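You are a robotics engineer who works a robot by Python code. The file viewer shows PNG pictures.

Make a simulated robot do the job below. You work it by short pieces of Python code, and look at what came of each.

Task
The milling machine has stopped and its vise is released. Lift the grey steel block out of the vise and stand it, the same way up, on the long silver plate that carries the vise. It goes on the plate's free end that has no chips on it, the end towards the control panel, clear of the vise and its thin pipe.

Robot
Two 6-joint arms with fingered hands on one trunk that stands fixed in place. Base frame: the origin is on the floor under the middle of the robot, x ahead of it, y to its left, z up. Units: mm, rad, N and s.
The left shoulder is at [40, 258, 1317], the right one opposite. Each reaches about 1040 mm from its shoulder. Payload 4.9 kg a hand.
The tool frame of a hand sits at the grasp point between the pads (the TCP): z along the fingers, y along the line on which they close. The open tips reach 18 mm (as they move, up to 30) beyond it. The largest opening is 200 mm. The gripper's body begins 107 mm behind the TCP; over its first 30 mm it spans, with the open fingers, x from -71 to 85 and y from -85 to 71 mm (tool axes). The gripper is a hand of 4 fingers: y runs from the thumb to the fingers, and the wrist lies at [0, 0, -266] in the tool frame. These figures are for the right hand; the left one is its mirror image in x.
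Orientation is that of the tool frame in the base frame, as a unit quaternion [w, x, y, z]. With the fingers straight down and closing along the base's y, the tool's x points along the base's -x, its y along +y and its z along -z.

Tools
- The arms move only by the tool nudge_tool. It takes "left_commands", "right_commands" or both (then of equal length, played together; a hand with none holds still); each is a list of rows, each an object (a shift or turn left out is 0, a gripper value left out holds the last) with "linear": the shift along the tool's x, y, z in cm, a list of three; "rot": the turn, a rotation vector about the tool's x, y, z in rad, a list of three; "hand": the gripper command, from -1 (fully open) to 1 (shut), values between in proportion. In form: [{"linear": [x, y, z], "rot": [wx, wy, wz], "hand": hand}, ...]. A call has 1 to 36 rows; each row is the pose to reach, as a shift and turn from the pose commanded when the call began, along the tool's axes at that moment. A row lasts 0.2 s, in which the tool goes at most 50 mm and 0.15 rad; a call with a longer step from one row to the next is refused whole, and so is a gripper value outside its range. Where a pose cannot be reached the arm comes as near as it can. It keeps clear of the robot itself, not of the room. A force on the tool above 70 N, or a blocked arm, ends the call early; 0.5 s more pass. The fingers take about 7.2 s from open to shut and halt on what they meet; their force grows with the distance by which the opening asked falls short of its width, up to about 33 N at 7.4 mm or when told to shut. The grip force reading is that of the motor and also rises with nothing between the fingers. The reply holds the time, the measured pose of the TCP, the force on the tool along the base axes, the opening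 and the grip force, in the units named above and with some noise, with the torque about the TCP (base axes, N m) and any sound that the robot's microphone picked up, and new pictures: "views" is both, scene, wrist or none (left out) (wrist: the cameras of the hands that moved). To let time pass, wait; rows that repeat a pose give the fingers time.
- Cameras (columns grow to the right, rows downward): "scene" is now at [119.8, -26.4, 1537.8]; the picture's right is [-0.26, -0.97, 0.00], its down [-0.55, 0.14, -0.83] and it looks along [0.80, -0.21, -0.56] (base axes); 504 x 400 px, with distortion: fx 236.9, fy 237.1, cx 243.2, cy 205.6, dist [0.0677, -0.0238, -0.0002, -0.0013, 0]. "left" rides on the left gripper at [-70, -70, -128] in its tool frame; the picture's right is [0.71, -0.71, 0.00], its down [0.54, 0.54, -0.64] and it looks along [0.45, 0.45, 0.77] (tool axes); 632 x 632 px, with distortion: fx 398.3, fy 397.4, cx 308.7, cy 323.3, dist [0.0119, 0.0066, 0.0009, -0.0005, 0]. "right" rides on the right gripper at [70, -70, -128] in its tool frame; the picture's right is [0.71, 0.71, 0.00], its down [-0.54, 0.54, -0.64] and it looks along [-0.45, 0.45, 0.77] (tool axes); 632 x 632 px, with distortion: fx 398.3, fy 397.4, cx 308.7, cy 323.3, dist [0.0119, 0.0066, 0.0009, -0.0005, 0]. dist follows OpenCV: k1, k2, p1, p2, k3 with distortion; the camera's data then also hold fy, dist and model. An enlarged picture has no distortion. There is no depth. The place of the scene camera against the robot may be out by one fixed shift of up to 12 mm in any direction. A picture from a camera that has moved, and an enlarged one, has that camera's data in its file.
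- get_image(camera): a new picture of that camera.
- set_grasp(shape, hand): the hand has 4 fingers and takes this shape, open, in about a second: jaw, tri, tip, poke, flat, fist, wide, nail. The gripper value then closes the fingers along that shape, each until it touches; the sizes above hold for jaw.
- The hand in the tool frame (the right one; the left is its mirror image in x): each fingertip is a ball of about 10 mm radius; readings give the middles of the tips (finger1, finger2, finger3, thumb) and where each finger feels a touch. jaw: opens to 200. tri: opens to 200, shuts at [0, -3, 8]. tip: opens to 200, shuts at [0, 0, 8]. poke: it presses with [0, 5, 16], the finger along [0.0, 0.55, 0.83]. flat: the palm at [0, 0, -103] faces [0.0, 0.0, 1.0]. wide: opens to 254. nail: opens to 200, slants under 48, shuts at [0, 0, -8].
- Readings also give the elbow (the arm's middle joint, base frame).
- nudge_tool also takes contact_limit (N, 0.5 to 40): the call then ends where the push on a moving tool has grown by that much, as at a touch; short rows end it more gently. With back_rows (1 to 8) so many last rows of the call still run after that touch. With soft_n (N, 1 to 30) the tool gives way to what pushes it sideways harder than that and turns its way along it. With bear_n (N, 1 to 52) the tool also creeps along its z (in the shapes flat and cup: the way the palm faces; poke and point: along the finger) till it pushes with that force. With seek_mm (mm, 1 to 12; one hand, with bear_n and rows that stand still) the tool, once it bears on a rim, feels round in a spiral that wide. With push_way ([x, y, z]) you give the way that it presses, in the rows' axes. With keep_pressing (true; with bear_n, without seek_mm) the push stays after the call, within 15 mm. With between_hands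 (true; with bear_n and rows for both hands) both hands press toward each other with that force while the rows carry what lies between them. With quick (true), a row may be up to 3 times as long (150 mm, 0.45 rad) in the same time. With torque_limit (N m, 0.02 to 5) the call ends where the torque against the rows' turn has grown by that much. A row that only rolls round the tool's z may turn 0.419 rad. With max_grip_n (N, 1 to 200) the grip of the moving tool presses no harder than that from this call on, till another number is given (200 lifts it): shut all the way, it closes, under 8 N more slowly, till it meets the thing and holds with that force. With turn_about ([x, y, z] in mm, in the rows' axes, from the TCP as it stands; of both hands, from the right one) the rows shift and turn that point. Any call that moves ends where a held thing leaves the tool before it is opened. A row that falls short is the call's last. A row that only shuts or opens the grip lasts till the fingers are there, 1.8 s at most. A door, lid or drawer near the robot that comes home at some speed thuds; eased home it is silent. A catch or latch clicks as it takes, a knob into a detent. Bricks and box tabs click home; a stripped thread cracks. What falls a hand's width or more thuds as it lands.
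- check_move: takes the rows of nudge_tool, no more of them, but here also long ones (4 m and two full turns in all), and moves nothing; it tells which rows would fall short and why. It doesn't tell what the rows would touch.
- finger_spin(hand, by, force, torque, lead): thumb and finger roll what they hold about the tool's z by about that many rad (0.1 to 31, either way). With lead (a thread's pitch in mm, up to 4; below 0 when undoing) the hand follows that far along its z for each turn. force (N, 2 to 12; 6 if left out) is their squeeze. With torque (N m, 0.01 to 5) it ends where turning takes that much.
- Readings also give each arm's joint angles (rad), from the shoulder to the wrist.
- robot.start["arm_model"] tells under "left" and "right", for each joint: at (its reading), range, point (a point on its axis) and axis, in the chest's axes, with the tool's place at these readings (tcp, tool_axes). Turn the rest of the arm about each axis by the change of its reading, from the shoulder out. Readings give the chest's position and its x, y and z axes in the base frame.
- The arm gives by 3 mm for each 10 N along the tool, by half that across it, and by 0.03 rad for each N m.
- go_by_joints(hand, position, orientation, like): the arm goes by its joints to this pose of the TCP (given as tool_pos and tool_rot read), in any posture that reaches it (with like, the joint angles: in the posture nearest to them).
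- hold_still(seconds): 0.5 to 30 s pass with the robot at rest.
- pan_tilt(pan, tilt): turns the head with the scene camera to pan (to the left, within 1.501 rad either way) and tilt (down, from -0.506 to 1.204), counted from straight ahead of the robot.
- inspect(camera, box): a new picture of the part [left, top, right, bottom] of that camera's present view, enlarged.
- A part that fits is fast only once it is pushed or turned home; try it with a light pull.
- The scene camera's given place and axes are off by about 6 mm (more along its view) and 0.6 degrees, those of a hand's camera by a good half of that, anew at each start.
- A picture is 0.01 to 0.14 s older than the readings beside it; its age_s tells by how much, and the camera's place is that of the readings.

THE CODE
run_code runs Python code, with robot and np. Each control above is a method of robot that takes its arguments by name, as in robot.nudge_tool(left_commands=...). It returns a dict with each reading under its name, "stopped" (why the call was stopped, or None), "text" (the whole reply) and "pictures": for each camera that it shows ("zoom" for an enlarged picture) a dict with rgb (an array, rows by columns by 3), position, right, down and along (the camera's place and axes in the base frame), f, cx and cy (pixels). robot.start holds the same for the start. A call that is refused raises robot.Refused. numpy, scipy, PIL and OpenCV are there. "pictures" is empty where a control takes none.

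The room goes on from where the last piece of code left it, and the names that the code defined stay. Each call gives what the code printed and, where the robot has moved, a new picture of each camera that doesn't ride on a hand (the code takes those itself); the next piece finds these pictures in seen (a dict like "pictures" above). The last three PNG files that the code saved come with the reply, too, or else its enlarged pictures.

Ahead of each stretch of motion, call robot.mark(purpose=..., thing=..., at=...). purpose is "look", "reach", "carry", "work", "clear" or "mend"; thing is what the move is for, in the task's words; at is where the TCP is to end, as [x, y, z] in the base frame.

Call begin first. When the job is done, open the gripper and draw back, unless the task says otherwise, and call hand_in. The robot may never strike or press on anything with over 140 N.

Request:
begin()

```text
The code runs in /workdir/runs/start0.
t: 0.0
left_tool_pos: [327.9, 363.2, 1302.3]
left_tool_rot: [0.001, -0.002, 1.0, 0.0]
left_wrist_force: [0.0, 0.3, -0.4]
left_moment: [-0.01, -0.04, 0.02]
left_grip_width: 200.0
left_grasp_force: 0.1
left_shape: jaw
left_fingertips: [[-109.9, 0.0, 8.7], [-0.2, 109.3, 7.7], [110.1, -0.2, 8.5], [0.3, -109.9, 8.0]]
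left_joint angles: [0.421, 2.384, 0.0, 2.236, -1.237, 1.787, -1.684]
left_elbow: [-41.1, 514.3, 1579.3]
right_tool_pos: [297.8, -339.0, 1302.3]
right_tool_rot: [0.0, 0.212, 0.977, 0.0]
right_wrist_force: [0.5, -0.2, -1.2]
right_moment: [-0.01, 0.04, -0.02]
right_grip_width: 199.8
right_grasp_force: 0.0
right_shape: jaw
right_fingertips: [[109.2, 0.4, 7.9], [0.2, 109.5, 7.9], [-108.8, 0.5, 8.8], [-0.1, -109.9, 8.0]]
right_joint angles: [0.501, 2.45, 0.0, 2.32, -1.141, 1.759, 1.906]
right_elbow: [-71.2, -492.9, 1586.3]
chest position: [-0.2, 0.1, 1317.1]
chest axes: [[1.0, 0.0, 0.0], [0.0, 1.0, 0.0], [0.0, 0.0, 1.0]]
head pan, tilt: [-0.258, 0.6]
at 0 s; pictures: scene
```

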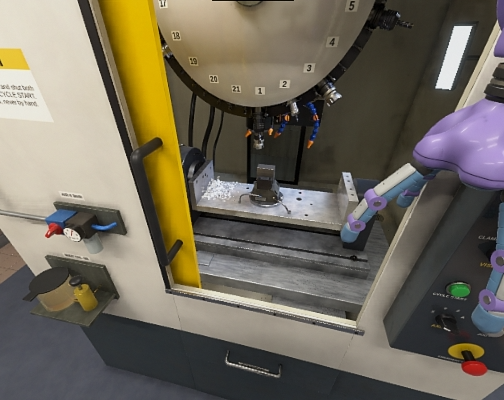

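```python
import json
from PIL import Image
print(robot.start.keys())
print(robot.start['arm_model'])
def save(p,name):
    Image.fromarray(np.asarray(p['rgb']).astype(np.uint8)).save(name)
r=robot.inspect(camera='scene',box=[180,120,380,280])
p=r['pictures']['zoom']; print({k:v for k,v in p.items() if k!='rgb'}, p['rgb'].shape)
z1=p; save(p,'z1.png')
r=robot.inspect(camera='scene',box=[225,145,309,225])
z2=r['pictures']['zoom']; save(z2,'z2.png')
print(r['text'])
s0=robot.get_image(camera='scene')['pictures']['scene']
Image.fromarray(s0['rgb']).resize((1260,1000),Image.LANCZOS).save('s0.png')
print({k:v for k,v in s0.items() if k!='rgb'})
```

```text
dict_keys(['stopped', 'text', 't', 'left_tool_pos', 'left_tool_rot', 'left_wrist_force', 'left_moment', 'left_grip_width', 'left_grasp_force', 'left_shape', 'left_fingertips', 'left_joint angles', 'left_elbow', 'right_tool_pos', 'right_tool_rot', 'right_wrist_force', 'right_moment', 'right_grip_width', 'right_grasp_force', 'right_shape', 'right_fingertips', 'right_joint angles', 'right_elbow', 'chest position', 'chest axes', 'head pan, tilt', 'pictures', 'arm_model'])
{'left': {'at': [0.42115, 2.38429, 0.0, 2.23612, -1.23726, 1.78739, -1.68494], 'range': [[-1.15192, 2.96706], [-0.40143, 2.56563], [0.0, 0.0], [0.03491, 2.51327], [-2.86234, 2.86234], [-2.86234, 2.86234], [-3.00197, 3.00197]], 'point': [[40.0, 181.6, 0.0], [40.0, 258.1, 0.0], [6.7, 335.0, 74.2], [-41.0, 514.5, 260.9], [84.6, 478.2, 275.1], [328.4, 363.4, 251.3], [328.5, 363.4, 196.3]], 'axis': [[0.0, -1.0, 0.0], [0.9126, 0.0, 0.4088], [0.0, 0.0, 0.0], [0.2809, 0.7267, -0.6269], [-0.9014, 0.4241, 0.0877], [-0.1015, 0.8603, 0.4995], [-0.0012, 0.0006, 1.0]], 'slides': [False, False, False, False, False, False, False], 'tcp': [328.7, 363.3, -14.4], 'tool_axes': [[-1.0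, -0.0027, -0.0012], [-0.0027, 1.0, -0.0006], [0.0012, -0.0006, -1.0]]}, 'right': {'at': [0.50021, 2.44992, 0.0, 2.32024, -1.14197, 1.75964, 1.90555], 'range': [[-1.15192, 2.96706], [-0.40143, 2.56563], [0.0, 0.0], [0.03491, 2.51327], [-2.86234, 2.86234], [-2.86234, 2.86234], [-3.00197, 3.00197]], 'point': [[40.0, -181.7, 0.0], [40.0, -258.1, 0.0], [-1.3, -329.5, 75.7], [-69.1, -496.1, 267.9], [55.5, -456.1, 280.9], [297.3, -338.6, 251.3], [297.3, -338.6, 196.3]], 'axis': [[0.0, -1.0, 0.0], [-0.8775, 0.0, -0.4796], [0.0, 0.0, 0.0], [-0.3059, 0.7702, 0.5597], [0.894, 0.4345, -0.1094], [0.0792, 0.8623, -0.5001], [0.0, 0.0, -1.0]], 'slides': [False, False, False, False, False, False, False], 'tcp': [297.3, -338.5, -14.4], 'tool_axes': [[-0.9105, 0.4136, 0.0], [0.4136, 0.9105, 0.0], [0.0, 0.0, -1.0]]}}
{'position': array([ 119.8,  -26.4, 1537.8]), 'right': array([-0.2559, -0.9667,  0.    ]), 'down': array([-0.5455,  0.1444, -0.8256]), 'along': array([ 0.7981, -0.2113, -0.5643]), 'f': 590.9, 'cx': 162.5, 'cy': 211.3, 'age_s': 0.02} (396, 504, 3)
4.97 times; it has an f, cx and cy of its own
{'position': array([ 119.8,  -26.4, 1537.8]), 'right': array([-0.2559, -0.9667,  0.    ]), 'down': array([-0.5455,  0.1444, -0.8256]), 'along': array([ 0.7981, -0.2113, -0.5643]), 'f': 236.9, 'cx': 243.2, 'cy': 205.6, 'fy': 237.1, 'dist': array([ 0.0677, -0.0238, -0.0002, -0.0013,  0.    ]), 'model': 'radial', 'age_s': 0.02}
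at 0 s; pictures: z1.png, z2.png, s0.png
```

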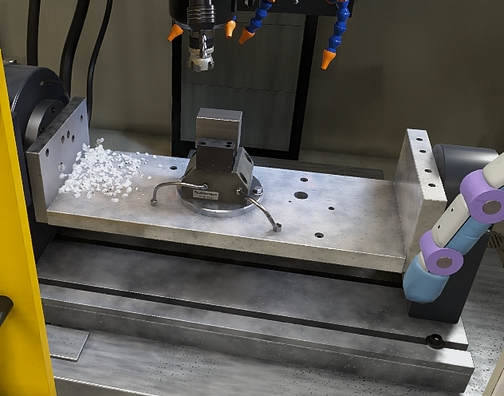

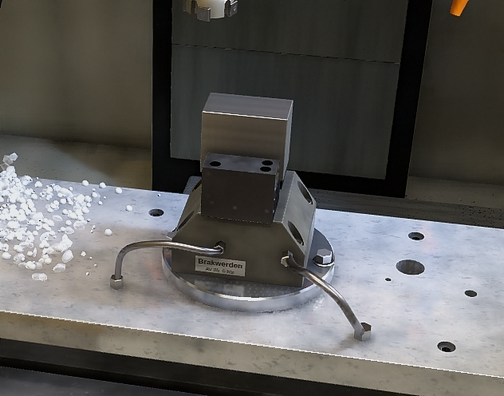

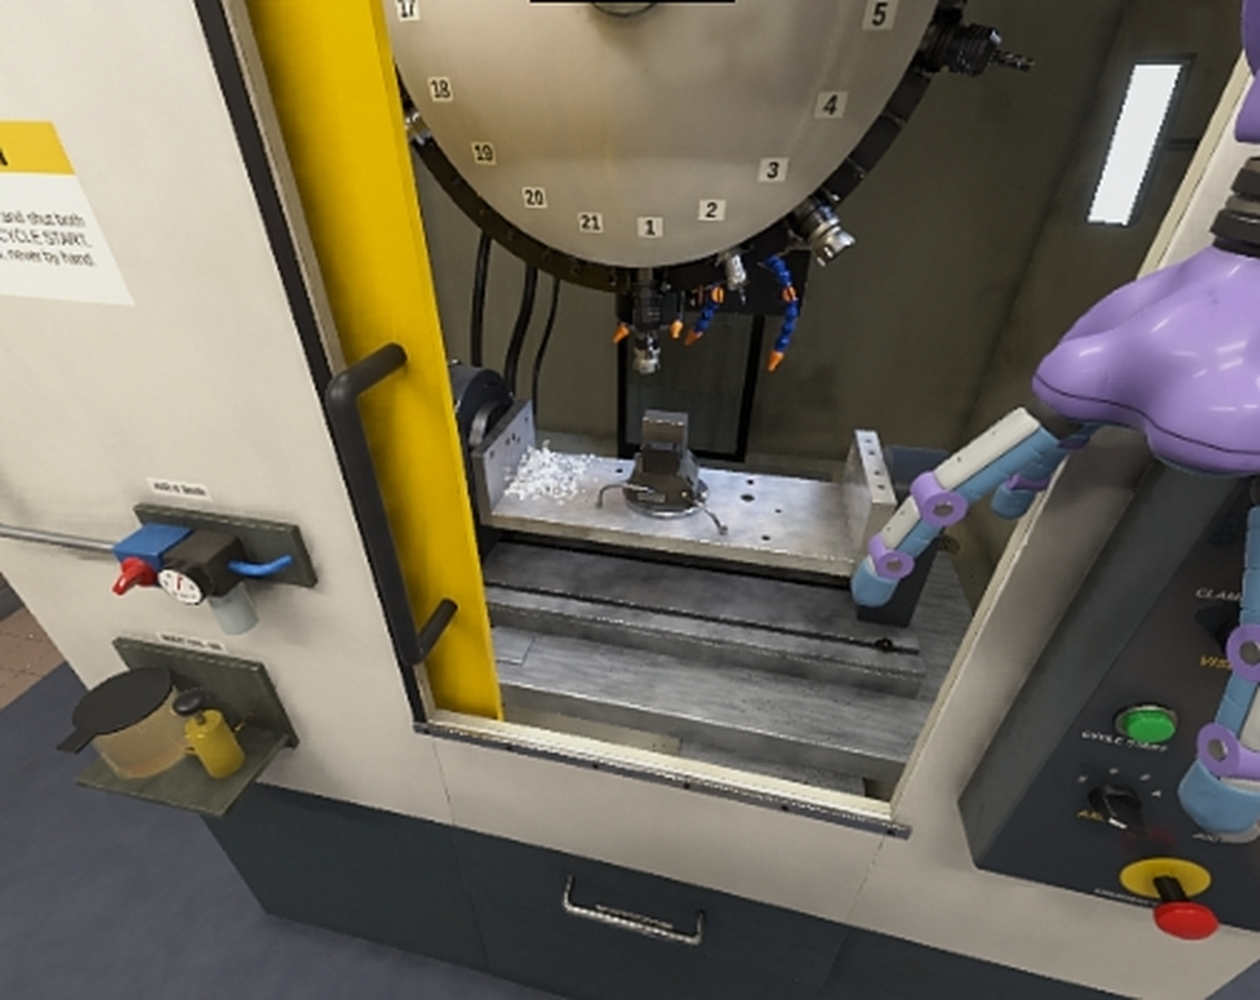

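```python
hr=robot.get_image(camera='right')['pictures']['right']; save(hr,'hr.png')
hl=robot.get_image(camera='left')['pictures']['left']; save(hl,'hl.png')
for p in (hr,hl): print({k:v for k,v in p.items() if k!='rgb'})
```

```text
{'position': array([ 204.8, -373.8, 1431.4]), 'right': array([-3.520e-01,  9.359e-01, -4.000e-04]), 'down': array([0.7169, 0.2699, 0.6428]), 'along': array([ 0.6018,  0.226 , -0.766 ]), 'f': 398.3, 'cx': 308.7, 'cy': 323.3, 'fy': 397.4, 'dist': array([ 0.0119,  0.0066,  0.0009, -0.0005,  0.    ]), 'model': 'radial', 'age_s': 0.042}
{'position': array([ 397.9,  294.4, 1430.2]), 'right': array([-7.049e-01, -7.093e-01,  3.000e-04]), 'down': array([-0.5437,  0.5406,  0.642 ]), 'along': array([-0.4556,  0.4524, -0.7667]), 'f': 398.3, 'cx': 308.7, 'cy': 323.3, 'fy': 397.4, 'dist': array([ 0.0119,  0.0066,  0.0009, -0.0005,  0.    ]), 'model': 'radial', 'age_s': 0.033}
at 0 s; pictures: hr.png, hl.png
```

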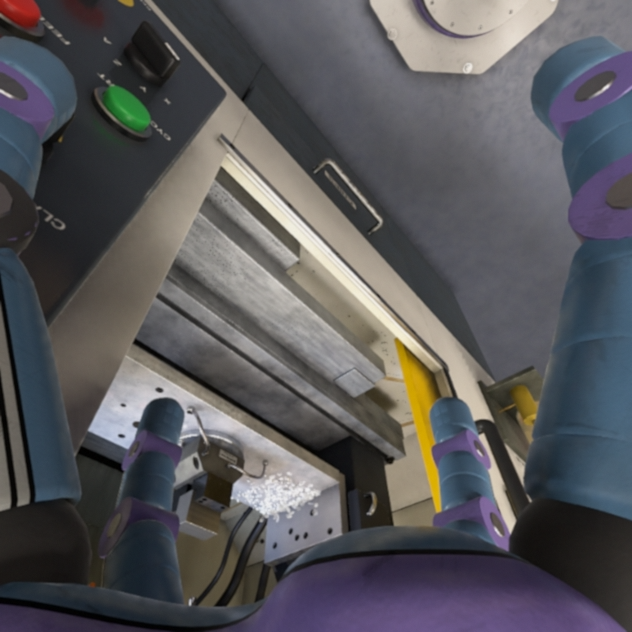

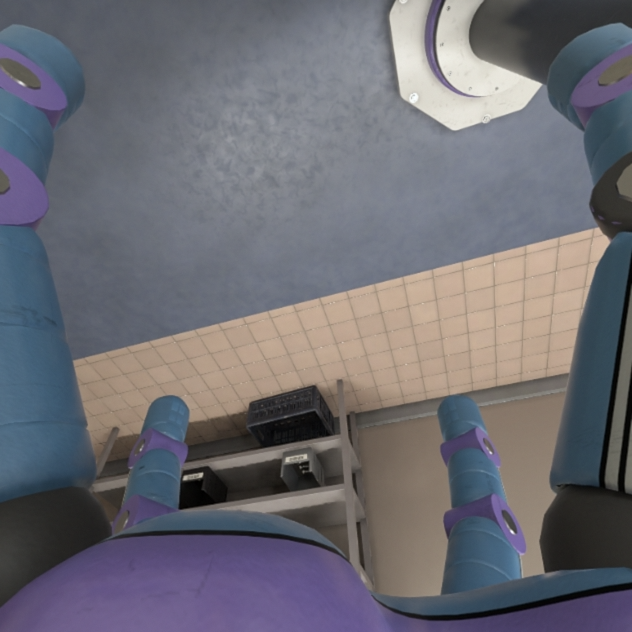

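```python
h1=robot.inspect(camera='right',box=[150,420,280,550])['pictures']['zoom']; save(h1,'h1.png')
h2=robot.inspect(camera='right',box=[70,330,370,630])['pictures']['zoom']; save(h2,'h2.png')
for p in (h1,h2,z2): print({k:v for k,v in p.items() if k!='rgb'},p['rgb'].shape)
Image.fromarray(z2['rgb']).resize((1008,792),Image.LANCZOS).save('z2b.png')
```

```text
{'position': array([ 204.8, -373.8, 1431.4]), 'right': array([-3.520e-01,  9.359e-01, -4.000e-04]), 'down': array([0.7169, 0.2699, 0.6428]), 'along': array([ 0.6018,  0.226 , -0.766 ]), 'f': 1942.3, 'cx': 770.6, 'cy': -470.0, 'age_s': 0.042} (632, 632, 3)
{'position': array([ 204.8, -373.8, 1431.4]), 'right': array([-3.520e-01,  9.359e-01, -4.000e-04]), 'down': array([0.7169, 0.2699, 0.6428]), 'along': array([ 0.6018,  0.226 , -0.766 ]), 'f': 843.1, 'cx': 502.1, 'cy': -12.6, 'age_s': 0.042} (632, 632, 3)
{'position': array([ 119.8,  -26.4, 1537.8]), 'right': array([-0.2559, -0.9667,  0.    ]), 'down': array([-0.5455,  0.1444, -0.8256]), 'along': array([ 0.7981, -0.2113, -0.5643]), 'f': 1177.8, 'cx': 134.4, 'cy': 299.3, 'age_s': 0.02} (396, 504, 3)
at 0 s; pictures: h1.png, h2.png, z2b.png
```

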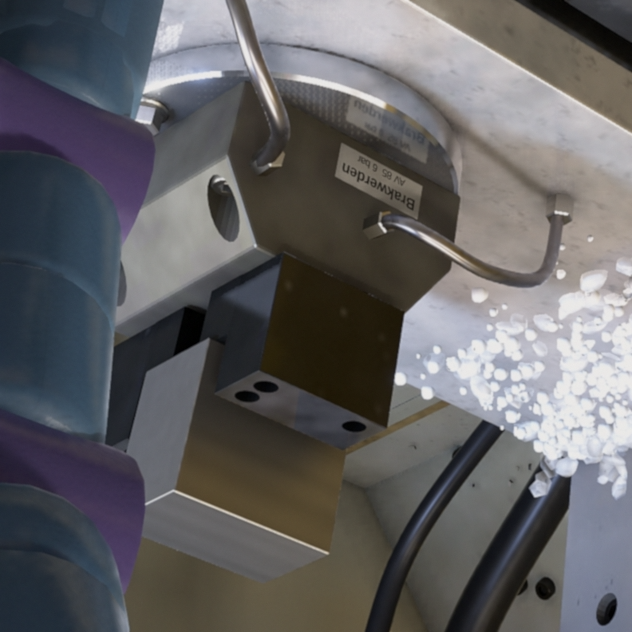

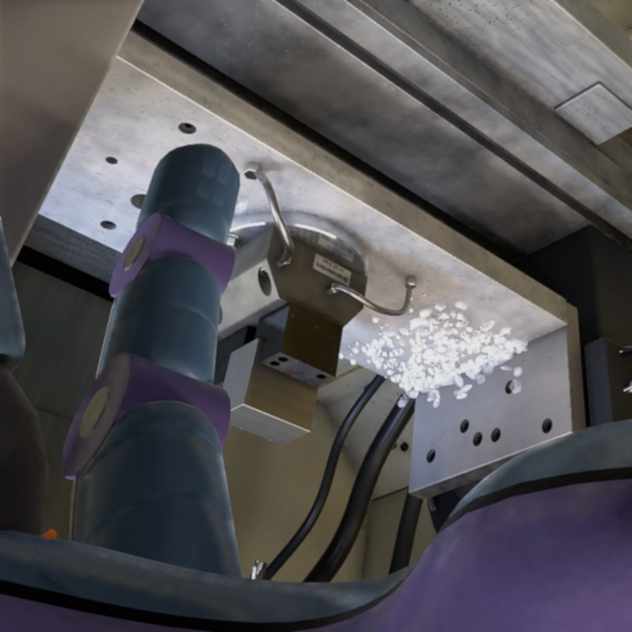

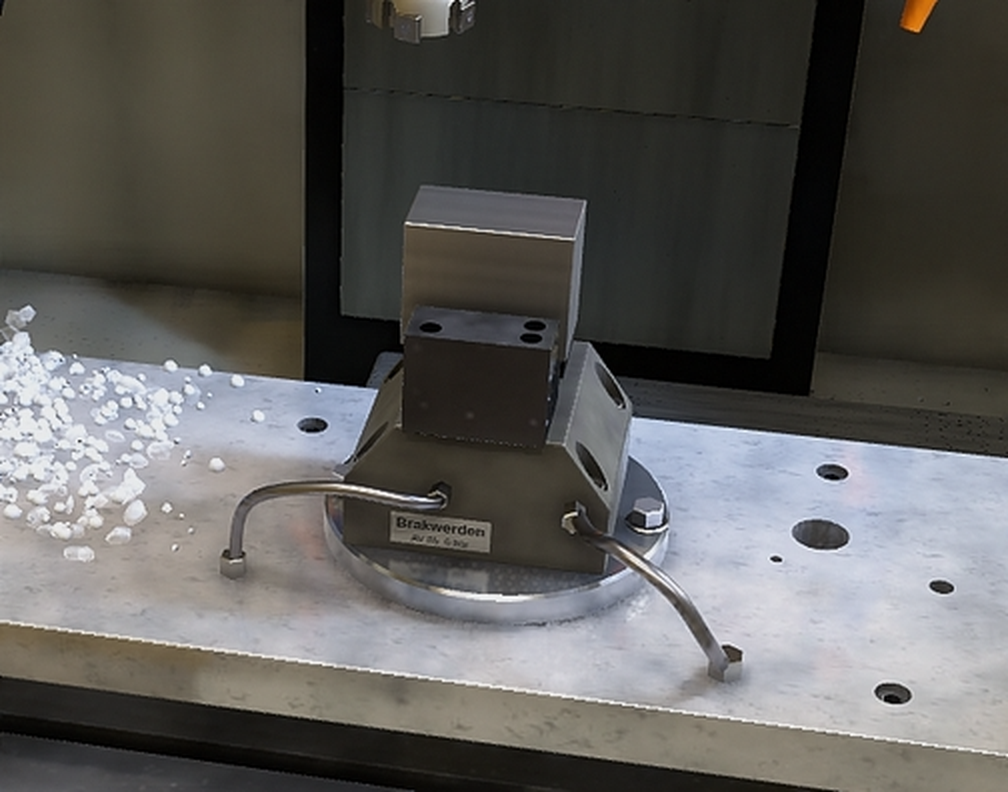

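```python
import cv2
np.set_printoptions(precision=1,suppress=True)
def ray(p,u,v):
    if 'dist' in p:
        K=np.array([[p['f'],0,p['cx']],[0,p.get('fy',p['f']),p['cy']],[0,0,1]])
        x,y=cv2.undistortPoints(np.array([[[u,v]]],float),K,np.array(p['dist']))[0,0]
    else:
        x=(u-p['cx'])/p['f']; y=(v-p['cy'])/p['f']
    d=np.array(p['right'])*x+np.array(p['down'])*y+np.array(p['along'])
    return np.array(p['position'],float),d/np.linalg.norm(d)
def tri(*obs):
    A=np.zeros((3,3));b=np.zeros(3);R=[]
    for p,u,v in obs:
        o,d=ray(p,u,v);M=np.eye(3)-np.outer(d,d);A+=M;b+=M@o;R.append((M,o))
    X=np.linalg.solve(A,b)
    return X,[round(float(np.linalg.norm(M@(X-o))),1) for M,o in R]
def proj(p,X):
    d=np.array(X,float)-p['position']; x=d@p['right']/(d@p['along']); y=d@p['down']/(d@p['along'])
    if 'dist' in p:
        k1,k2,p1,p2,k3=p['dist'];r2=x*x+y*y;s=1+k1*r2+k2*r2*r2
        x,y=x*s+2*p1*x*y+p2*(r2+2*x*x),y*s+p1*(r2+2*y*y)+2*p2*x*y
    return np.array([p['f']*x+p['cx'],p.get('fy',p['f'])*y+p['cy']])
def onz(p,u,v,z):
    o,d=ray(p,u,v);return o+d*(z-o[2])/d[2]
def zb(u,v): return (z2,(u+.5)/2-.5,(v+.5)/2-.5)
pts={'blk top front R':(zb(574,239),(h1,175,490)),
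'blk top front L':(zb(405,222),(h1,329,553)),
'blk top back L':(zb(420,186),(h1,263,582)),
'jaw hole L':(zb(430,327),(h1,353,426)),
'jaw hole R front':(zb(531,338),(h1,265,386)),
'jaw hole R back':(zb(535,325),(h1,247,396)),
'jaw bot L':(zb(403,431),(h1,404,312)),
'jaw bot R':(zb(543,447),(h1,283,252)),
'pipe nut L':(zb(232,563),(h1,560,207)),
'pipe nut R':(zb(726,663),(h2,252,171)),
'hole front':(zb(892,693),(h2,187,128)),
'hole R':(zb(941,587),(h2,111,160)),
'hole back':(zb(831,472),(h2,108,224)),
'label':(zb(391,512),(h1,417,218)),
}
for k,o in pts.items(): print(k,*tri(*o))
```

```text
blk top front R [ 840.2 -330.7 1164.8] [0.9, 0.9]
blk top front L [ 870.4 -276.4 1164.1] [1.1, 1.1]
blk top back L [ 900.5 -291.9 1163.6] [0.8, 0.8]
jaw hole L [ 845.2 -279.1 1133.9] [0.6, 0.6]
jaw hole R front [ 826.8 -311.5 1134.6] [0.5, 0.5]
jaw hole R back [ 834.3 -315.7 1135.3] [0.7, 0.7]
jaw bot L [ 840.9 -268.8 1094.5] [0.2, 0.2]
jaw bot R [ 817.1 -315.3 1094.2] [0.1, 0.1]
pipe nut L [ 871.3 -210.2 1025.9] [0.3, 0.3]
pipe nut R [ 757.  -369.1 1029.4] [0.9, 0.9]
hole front [ 728.4 -422.1 1026. ] [0.8, 0.8]
hole R [ 783.4 -470.8 1028.2] [0.7, 0.7]
hole back [ 871.5 -467.3 1028. ] [0.0, 0.0]
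label [ 849.  -267.9 1054.4] [0.1, 0.1]
at 0 s; pictures: none, as the robot has not moved
```

```python
z3=robot.inspect(camera='scene',box=[230,70,360,173])['pictures']['zoom']
z4=robot.inspect(camera='scene',box=[275,160,375,240])['pictures']['zoom']
def save2(p,n): 
    im=Image.fromarray(p['rgb']); im.resize((im.width*2,im.height*2),Image.LANCZOS).save(n)
save2(z3,'z3.png');save2(z4,'z4.png');save2(z1,'z1.png')
for u,v in [(0,622),(1007,754),(80,358),(1007,455)]:
    print(onz(*zb(u,v),1027))
```

```text
[ 853.5 -115.1 1027. ]
[ 683. -443. 1027.]
[1050.8 -184.4 1027. ]
[ 866.8 -546.2 1027. ]
at 0 s; pictures: z3.png, z4.png, z1.png
```

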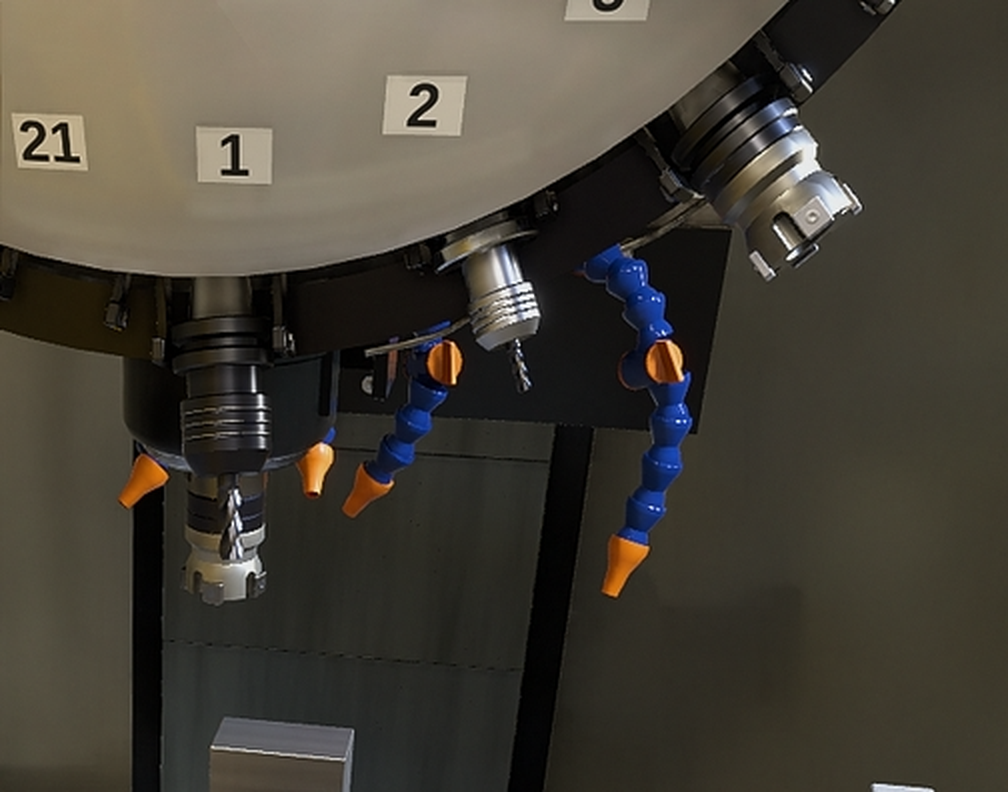

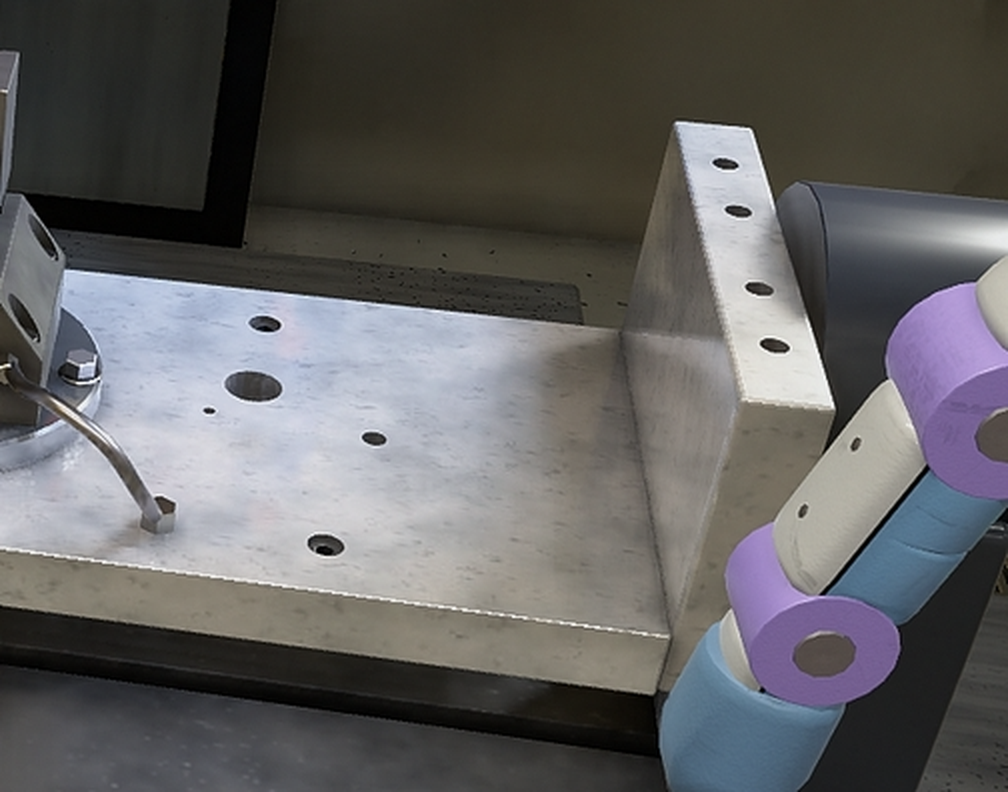

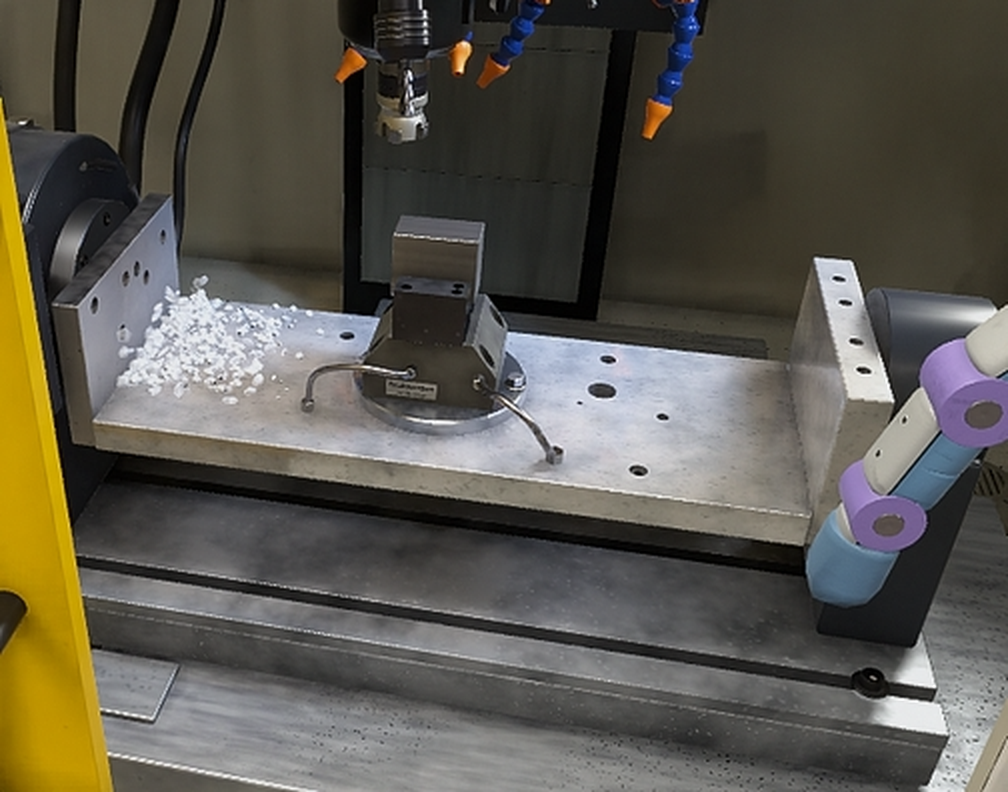

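```python
yaw=np.radians(-27.3)
A=np.array([np.cos(yaw),np.sin(yaw),0]);B=np.array([-np.sin(yaw),np.cos(yaw),0]);Z=np.array([0,0,1.])
M=np.stack([A,B,Z],1)
m=lambda X:M.T@np.array(X,float)
w=lambda x:M@np.array(x,float)
for k,o in pts.items(): print(k,m(tri(*o)[0]))
def d2(p,u,v): return (p,(u+.5)/2-.5,(v+.5)/2-.5)
def ona(p,u,v,a):
    o,d=ray(p,u,v);return m(o+d*(a-o@A)/(d@A))
def onb(p,u,v,b):
    o,d=ray(p,u,v);return m(o+d*(b-o@B)/(d@B))
print('plate FR',m(onz(*d2(z4,668,636),1027)),'BR',m(onz(*d2(z4,619,328),1027)),'bighole',m(onz(*d2(z4,253,385),1027)),'disc',m(onz(*d2(z4,102,395),1027)))
aF=m(onz(*d2(z4,668,636),1027))[0]
print('endwall top',ona(*d2(z4,740,402),aF),ona(*d2(z4,834,409),aF))
print('cam',m(s0['position']),'Rshoulder',m([40,-258,1317]),'Lsh',m([40,258,1317]),'R tcp',m([297.8,-339,1302]),'L',m([327.9,363.2,1302]))
z5=robot.inspect(camera='scene',box=[150,220,400,400])['pictures']['zoom']; save2(z5,'z5.png')
h3=robot.inspect(camera='right',box=[150,50,500,400])['pictures']['zoom']; save2(h3,'h3.png')
```

```text
blk top front R [ 898.3   91.5 1164.8]
blk top front L [ 900.2  153.6 1164.1]
blk top back L [ 934.1  153.6 1163.6]
jaw hole L [ 879.1  139.6 1133.9]
jaw hole R front [ 877.6  102.4 1134.6]
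jaw hole R back [ 886.2  102.1 1135.3]
jaw bot L [ 870.5  146.8 1094.5]
jaw bot R [ 870.8   94.6 1094.2]
pipe nut L [ 870.6  212.8 1025.9]
pipe nut R [ 842.    19.2 1029.4]
hole front [ 840.9  -41.  1026. ]
hole R [ 912.   -59.1 1028.2]
hole back [ 988.8  -15.6 1028. ]
label [ 877.3  151.4 1054.4]
plate FR [ 809.8 -156.8 1027. ] BR [1019.4 -160.3 1027. ] bighole [ 941.8  -12.6 1027. ] disc [ 921.3   46.  1027. ]
endwall top [ 809.8 -157.6 1123.5] [ 809.8 -185.7 1124.8]
cam [ 118.6   31.5 1537.8] Rshoulder [ 153.9 -210.9 1317. ] Lsh [ -82.8  247.6 1317. ] R tcp [ 420.1 -164.7 1302. ] L [ 124.8  473.1 1302. ]
at 0 s; pictures: z5.png, h3.png
```

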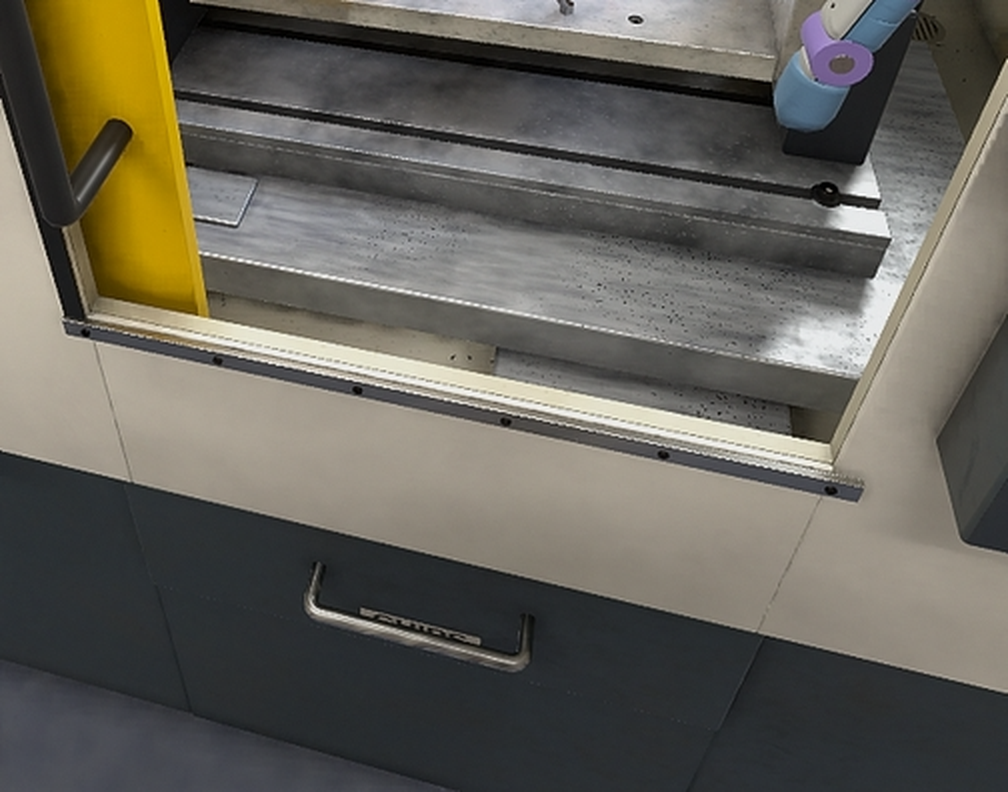

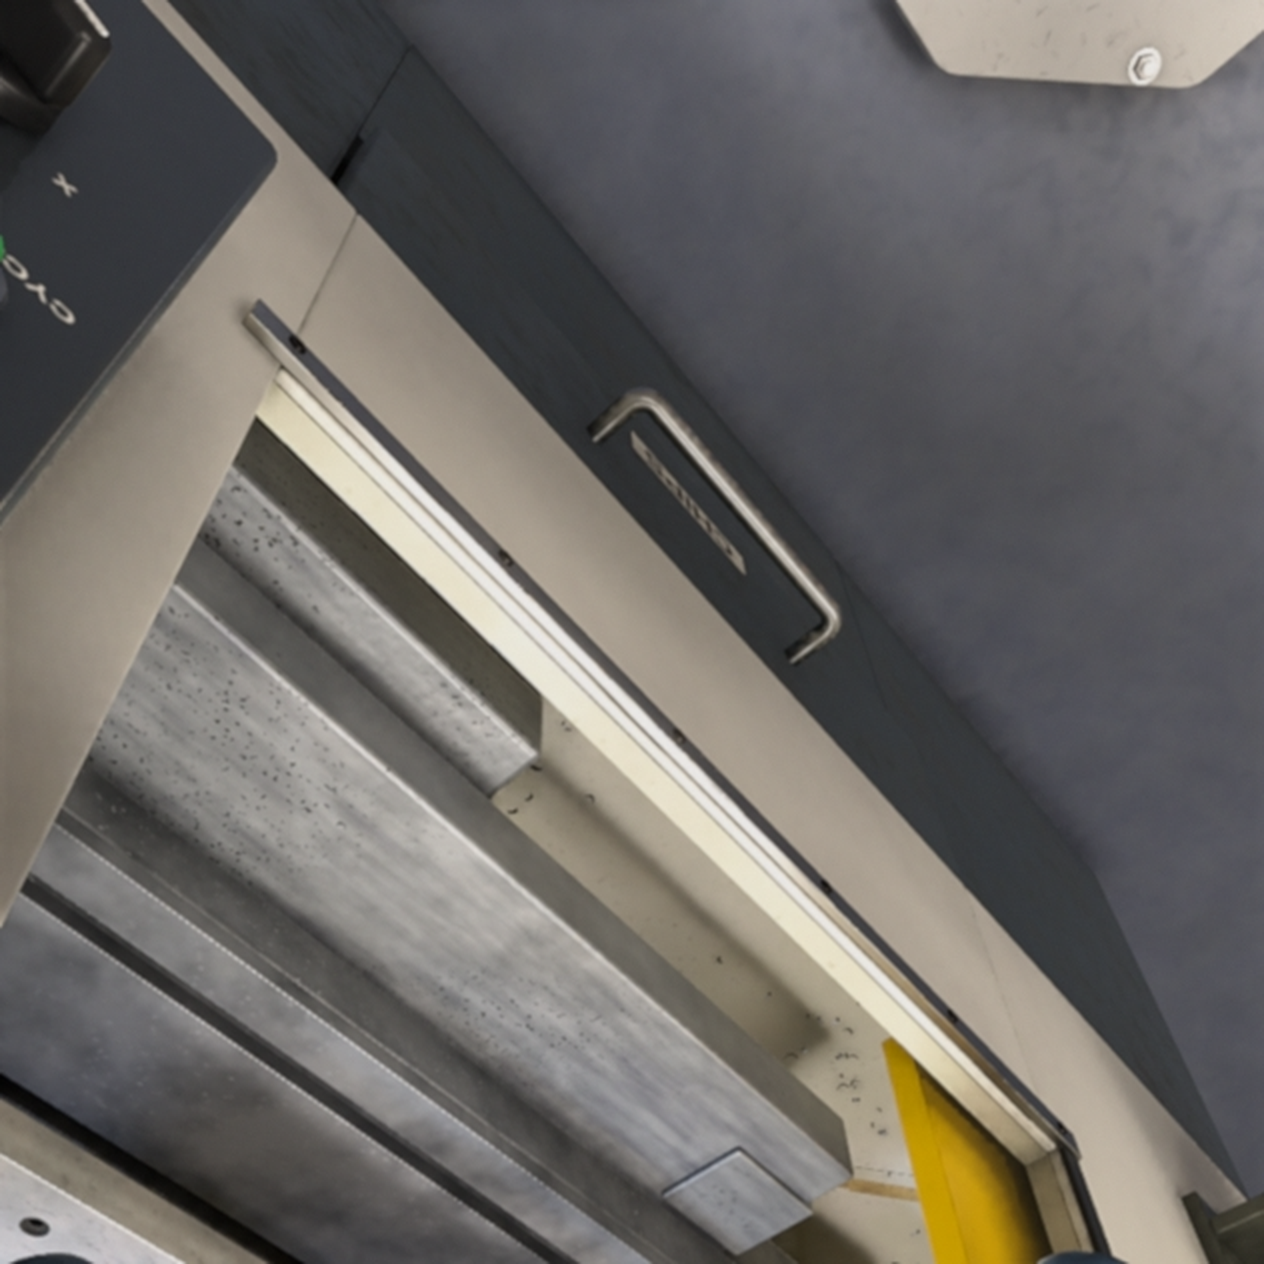

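```python
P2={'screw1':(d2(z5,830,491),d2(h3,297,345)),'screw2':(d2(z5,663,455),d2(h3,505,556)),'screw3':(d2(z5,506,422),d2(h3,679,736)),'screw4':(d2(z5,357,390),d2(h3,826,886)),'screw5':(d2(z5,218,360),d2(h3,953,1017)),
'door R corner':(d2(z5,833,466),d2(h3,280,368)),'yellow bottom':(d2(z5,208,317),d2(h3,886,1040)),
'panel corner':(d2(z5,963,543),d2(h3,275,158)),
'green':((s0,459,290),(hr,126,108)),'red':((s0,475,368),(hr,12,6)),
'nozzle':(d2(z3,610,595),(h2,50,531)),'drill1':(d2(z3,233,558),(h2,260,562)),'drill2':(d2(z3,524,390),(h2,260,562)),'nozzle2':(d2(z3,350,514),(h2,50,531))}
for k,o in P2.items(): X,e=tri(*o);print(k,m(X),e)
for a in (750,800,850,900,950,1000):
    print(a,'cutter',ona(*d2(z3,225,600),a),'drill1',ona(*d2(z3,233,558),a),'drill2',ona(*d2(z3,524,390),a),'nozz',ona(*d2(z3,610,595),a),'disc',ona(*d2(z3,220,275),a),'t3',ona(*d2(z3,770,278),a))
h4=robot.inspect(camera='right',box=[60,500,260,632])['pictures']['zoom']; save2(h4,'h4.png')
```

```text
screw1 [ 530.9 -190.6  878.6] [4.3, 4.3]
screw2 [531.7 -81.  877.8] [3.0, 3.0]
screw3 [532.4  29.3 877.8] [2.7, 2.7]
screw4 [533.7 140.3 876.1] [1.6, 1.6]
screw5 [533.6 249.7 878.2] [1.3, 1.3]
door R corner [ 537.1 -190.2  895.7] [2.7, 2.7]
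yellow bottom [590.2 282.4 836.1] [5.1, 5.1]
panel corner [ 471.9 -236.5  949.8] [5.2, 5.2]
green [ 460.9 -270.1 1182. ] [3.3, 3.3]
red [ 549.7 -444.4  887.1] [46.8, 46.8]
nozzle [ 887.   -13.9 1263.2] [6.3, 6.3]
drill1 [ 930.6  151.5 1242.7] [1.5, 1.5]
drill2 [ 751.7   28.4 1336.5] [34.8, 34.8]
nozzle2 [1225.   125.2 1168.9] [1.4, 1.4]
750 cutter [ 750.   126.9 1294. ] drill1 [ 750.   124.7 1309.6] drill2 [ 750.    31.8 1372.7] nozz [ 750.    -5.2 1306.7] disc [ 750.   132.6 1403.3] t3 [ 750.   -37.5 1410.2]
800 cutter [ 800.   134.5 1274.7] drill1 [ 800.   132.  1291.5] drill2 [ 800.    31.9 1359.6] nozz [ 800.    -8.2 1288.4] disc [ 800.   140.7 1392.6] t3 [ 800.   -43.  1400.1]
850 cutter [ 850.   142.1 1255.4] drill1 [ 850.   139.4 1273.4] drill2 [ 850.    31.9 1346.5] nozz [ 850.   -11.1 1270.1] disc [ 850.   148.7 1382. ] t3 [ 850.   -48.4 1390. ]
900 cutter [ 900.   149.6 1236.1] drill1 [ 900.   146.8 1255.3] drill2 [ 900.    31.9 1333.5] nozz [ 900.   -14.  1251.8] disc [ 900.   156.7 1371.3] t3 [ 900.   -53.9 1379.9]
950 cutter [ 950.   157.2 1216.8] drill1 [ 950.   154.2 1237.3] drill2 [ 950.    31.9 1320.4] nozz [ 950.   -16.9 1233.5] disc [ 950.   164.7 1360.7] t3 [ 950.   -59.3 1369.7]
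1000 cutter [1000.   164.7 1197.4] drill1 [1000.   161.6 1219.2] drill2 [1000.    32.  1307.3] nozz [1000.   -19.8 1215.2] disc [1000.   172.7 1350. ] t3 [1000.   -64.8 1359.6]
at 0 s; pictures: h4.png
```

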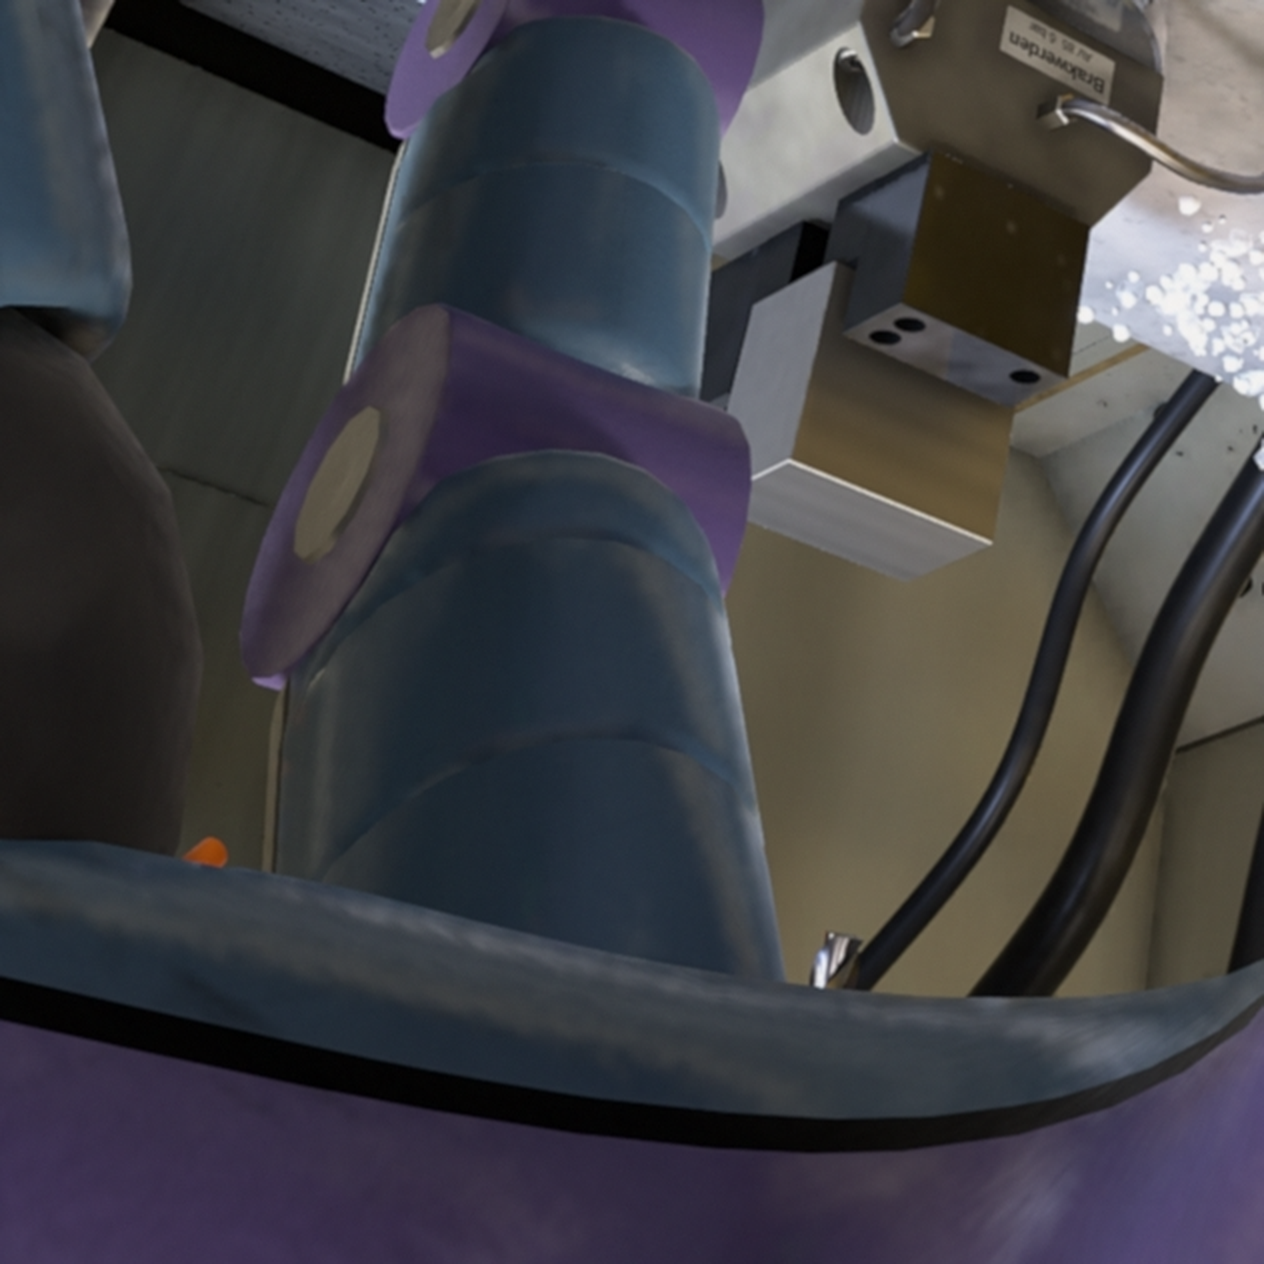

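```python
z6=robot.inspect(camera='scene',box=[225,95,305,160])['pictures']['zoom']; save2(z6,'z6.png')
z7=robot.inspect(camera='scene',box=[140,0,430,200])['pictures']['zoom']; save2(z7,'z7.png')
X,e=tri(d2(z3,233,558),d2(h4,843,935));print(m(X),e)
X,e=tri(d2(z3,610,595),d2(h4,217,848));print(m(X),e)
from PIL import ImageDraw
im=Image.fromarray(h4['rgb']).resize((1264,1264),Image.LANCZOS);dr=ImageDraw.Draw(im)
for nm,(u,v),c in [('cut',(225,600),'red'),('dr1',(233,558),'yellow'),('noz',(610,595),'lime'),('nozL',(124,503),'cyan'),('noz2',(350,514),'white'),('dr2',(524,390),'magenta')]:
    for a in range(700,1301,50):
        q=proj(h4,w(ona(*d2(z3,u,v),a)))*2
        dr.ellipse([q[0]-3,q[1]-3,q[0]+3,q[1]+3],fill=c);dr.text((q[0],q[1]+4),str(a),fill=c)
im.save('h4.png')
```

```text
[ 929.6  151.4 1242.8] [1.7, 1.7]
[ 882.7  -13.6 1264.8] [6.4, 6.4]
at 0 s; pictures: z6.png, z7.png, h4.png
```

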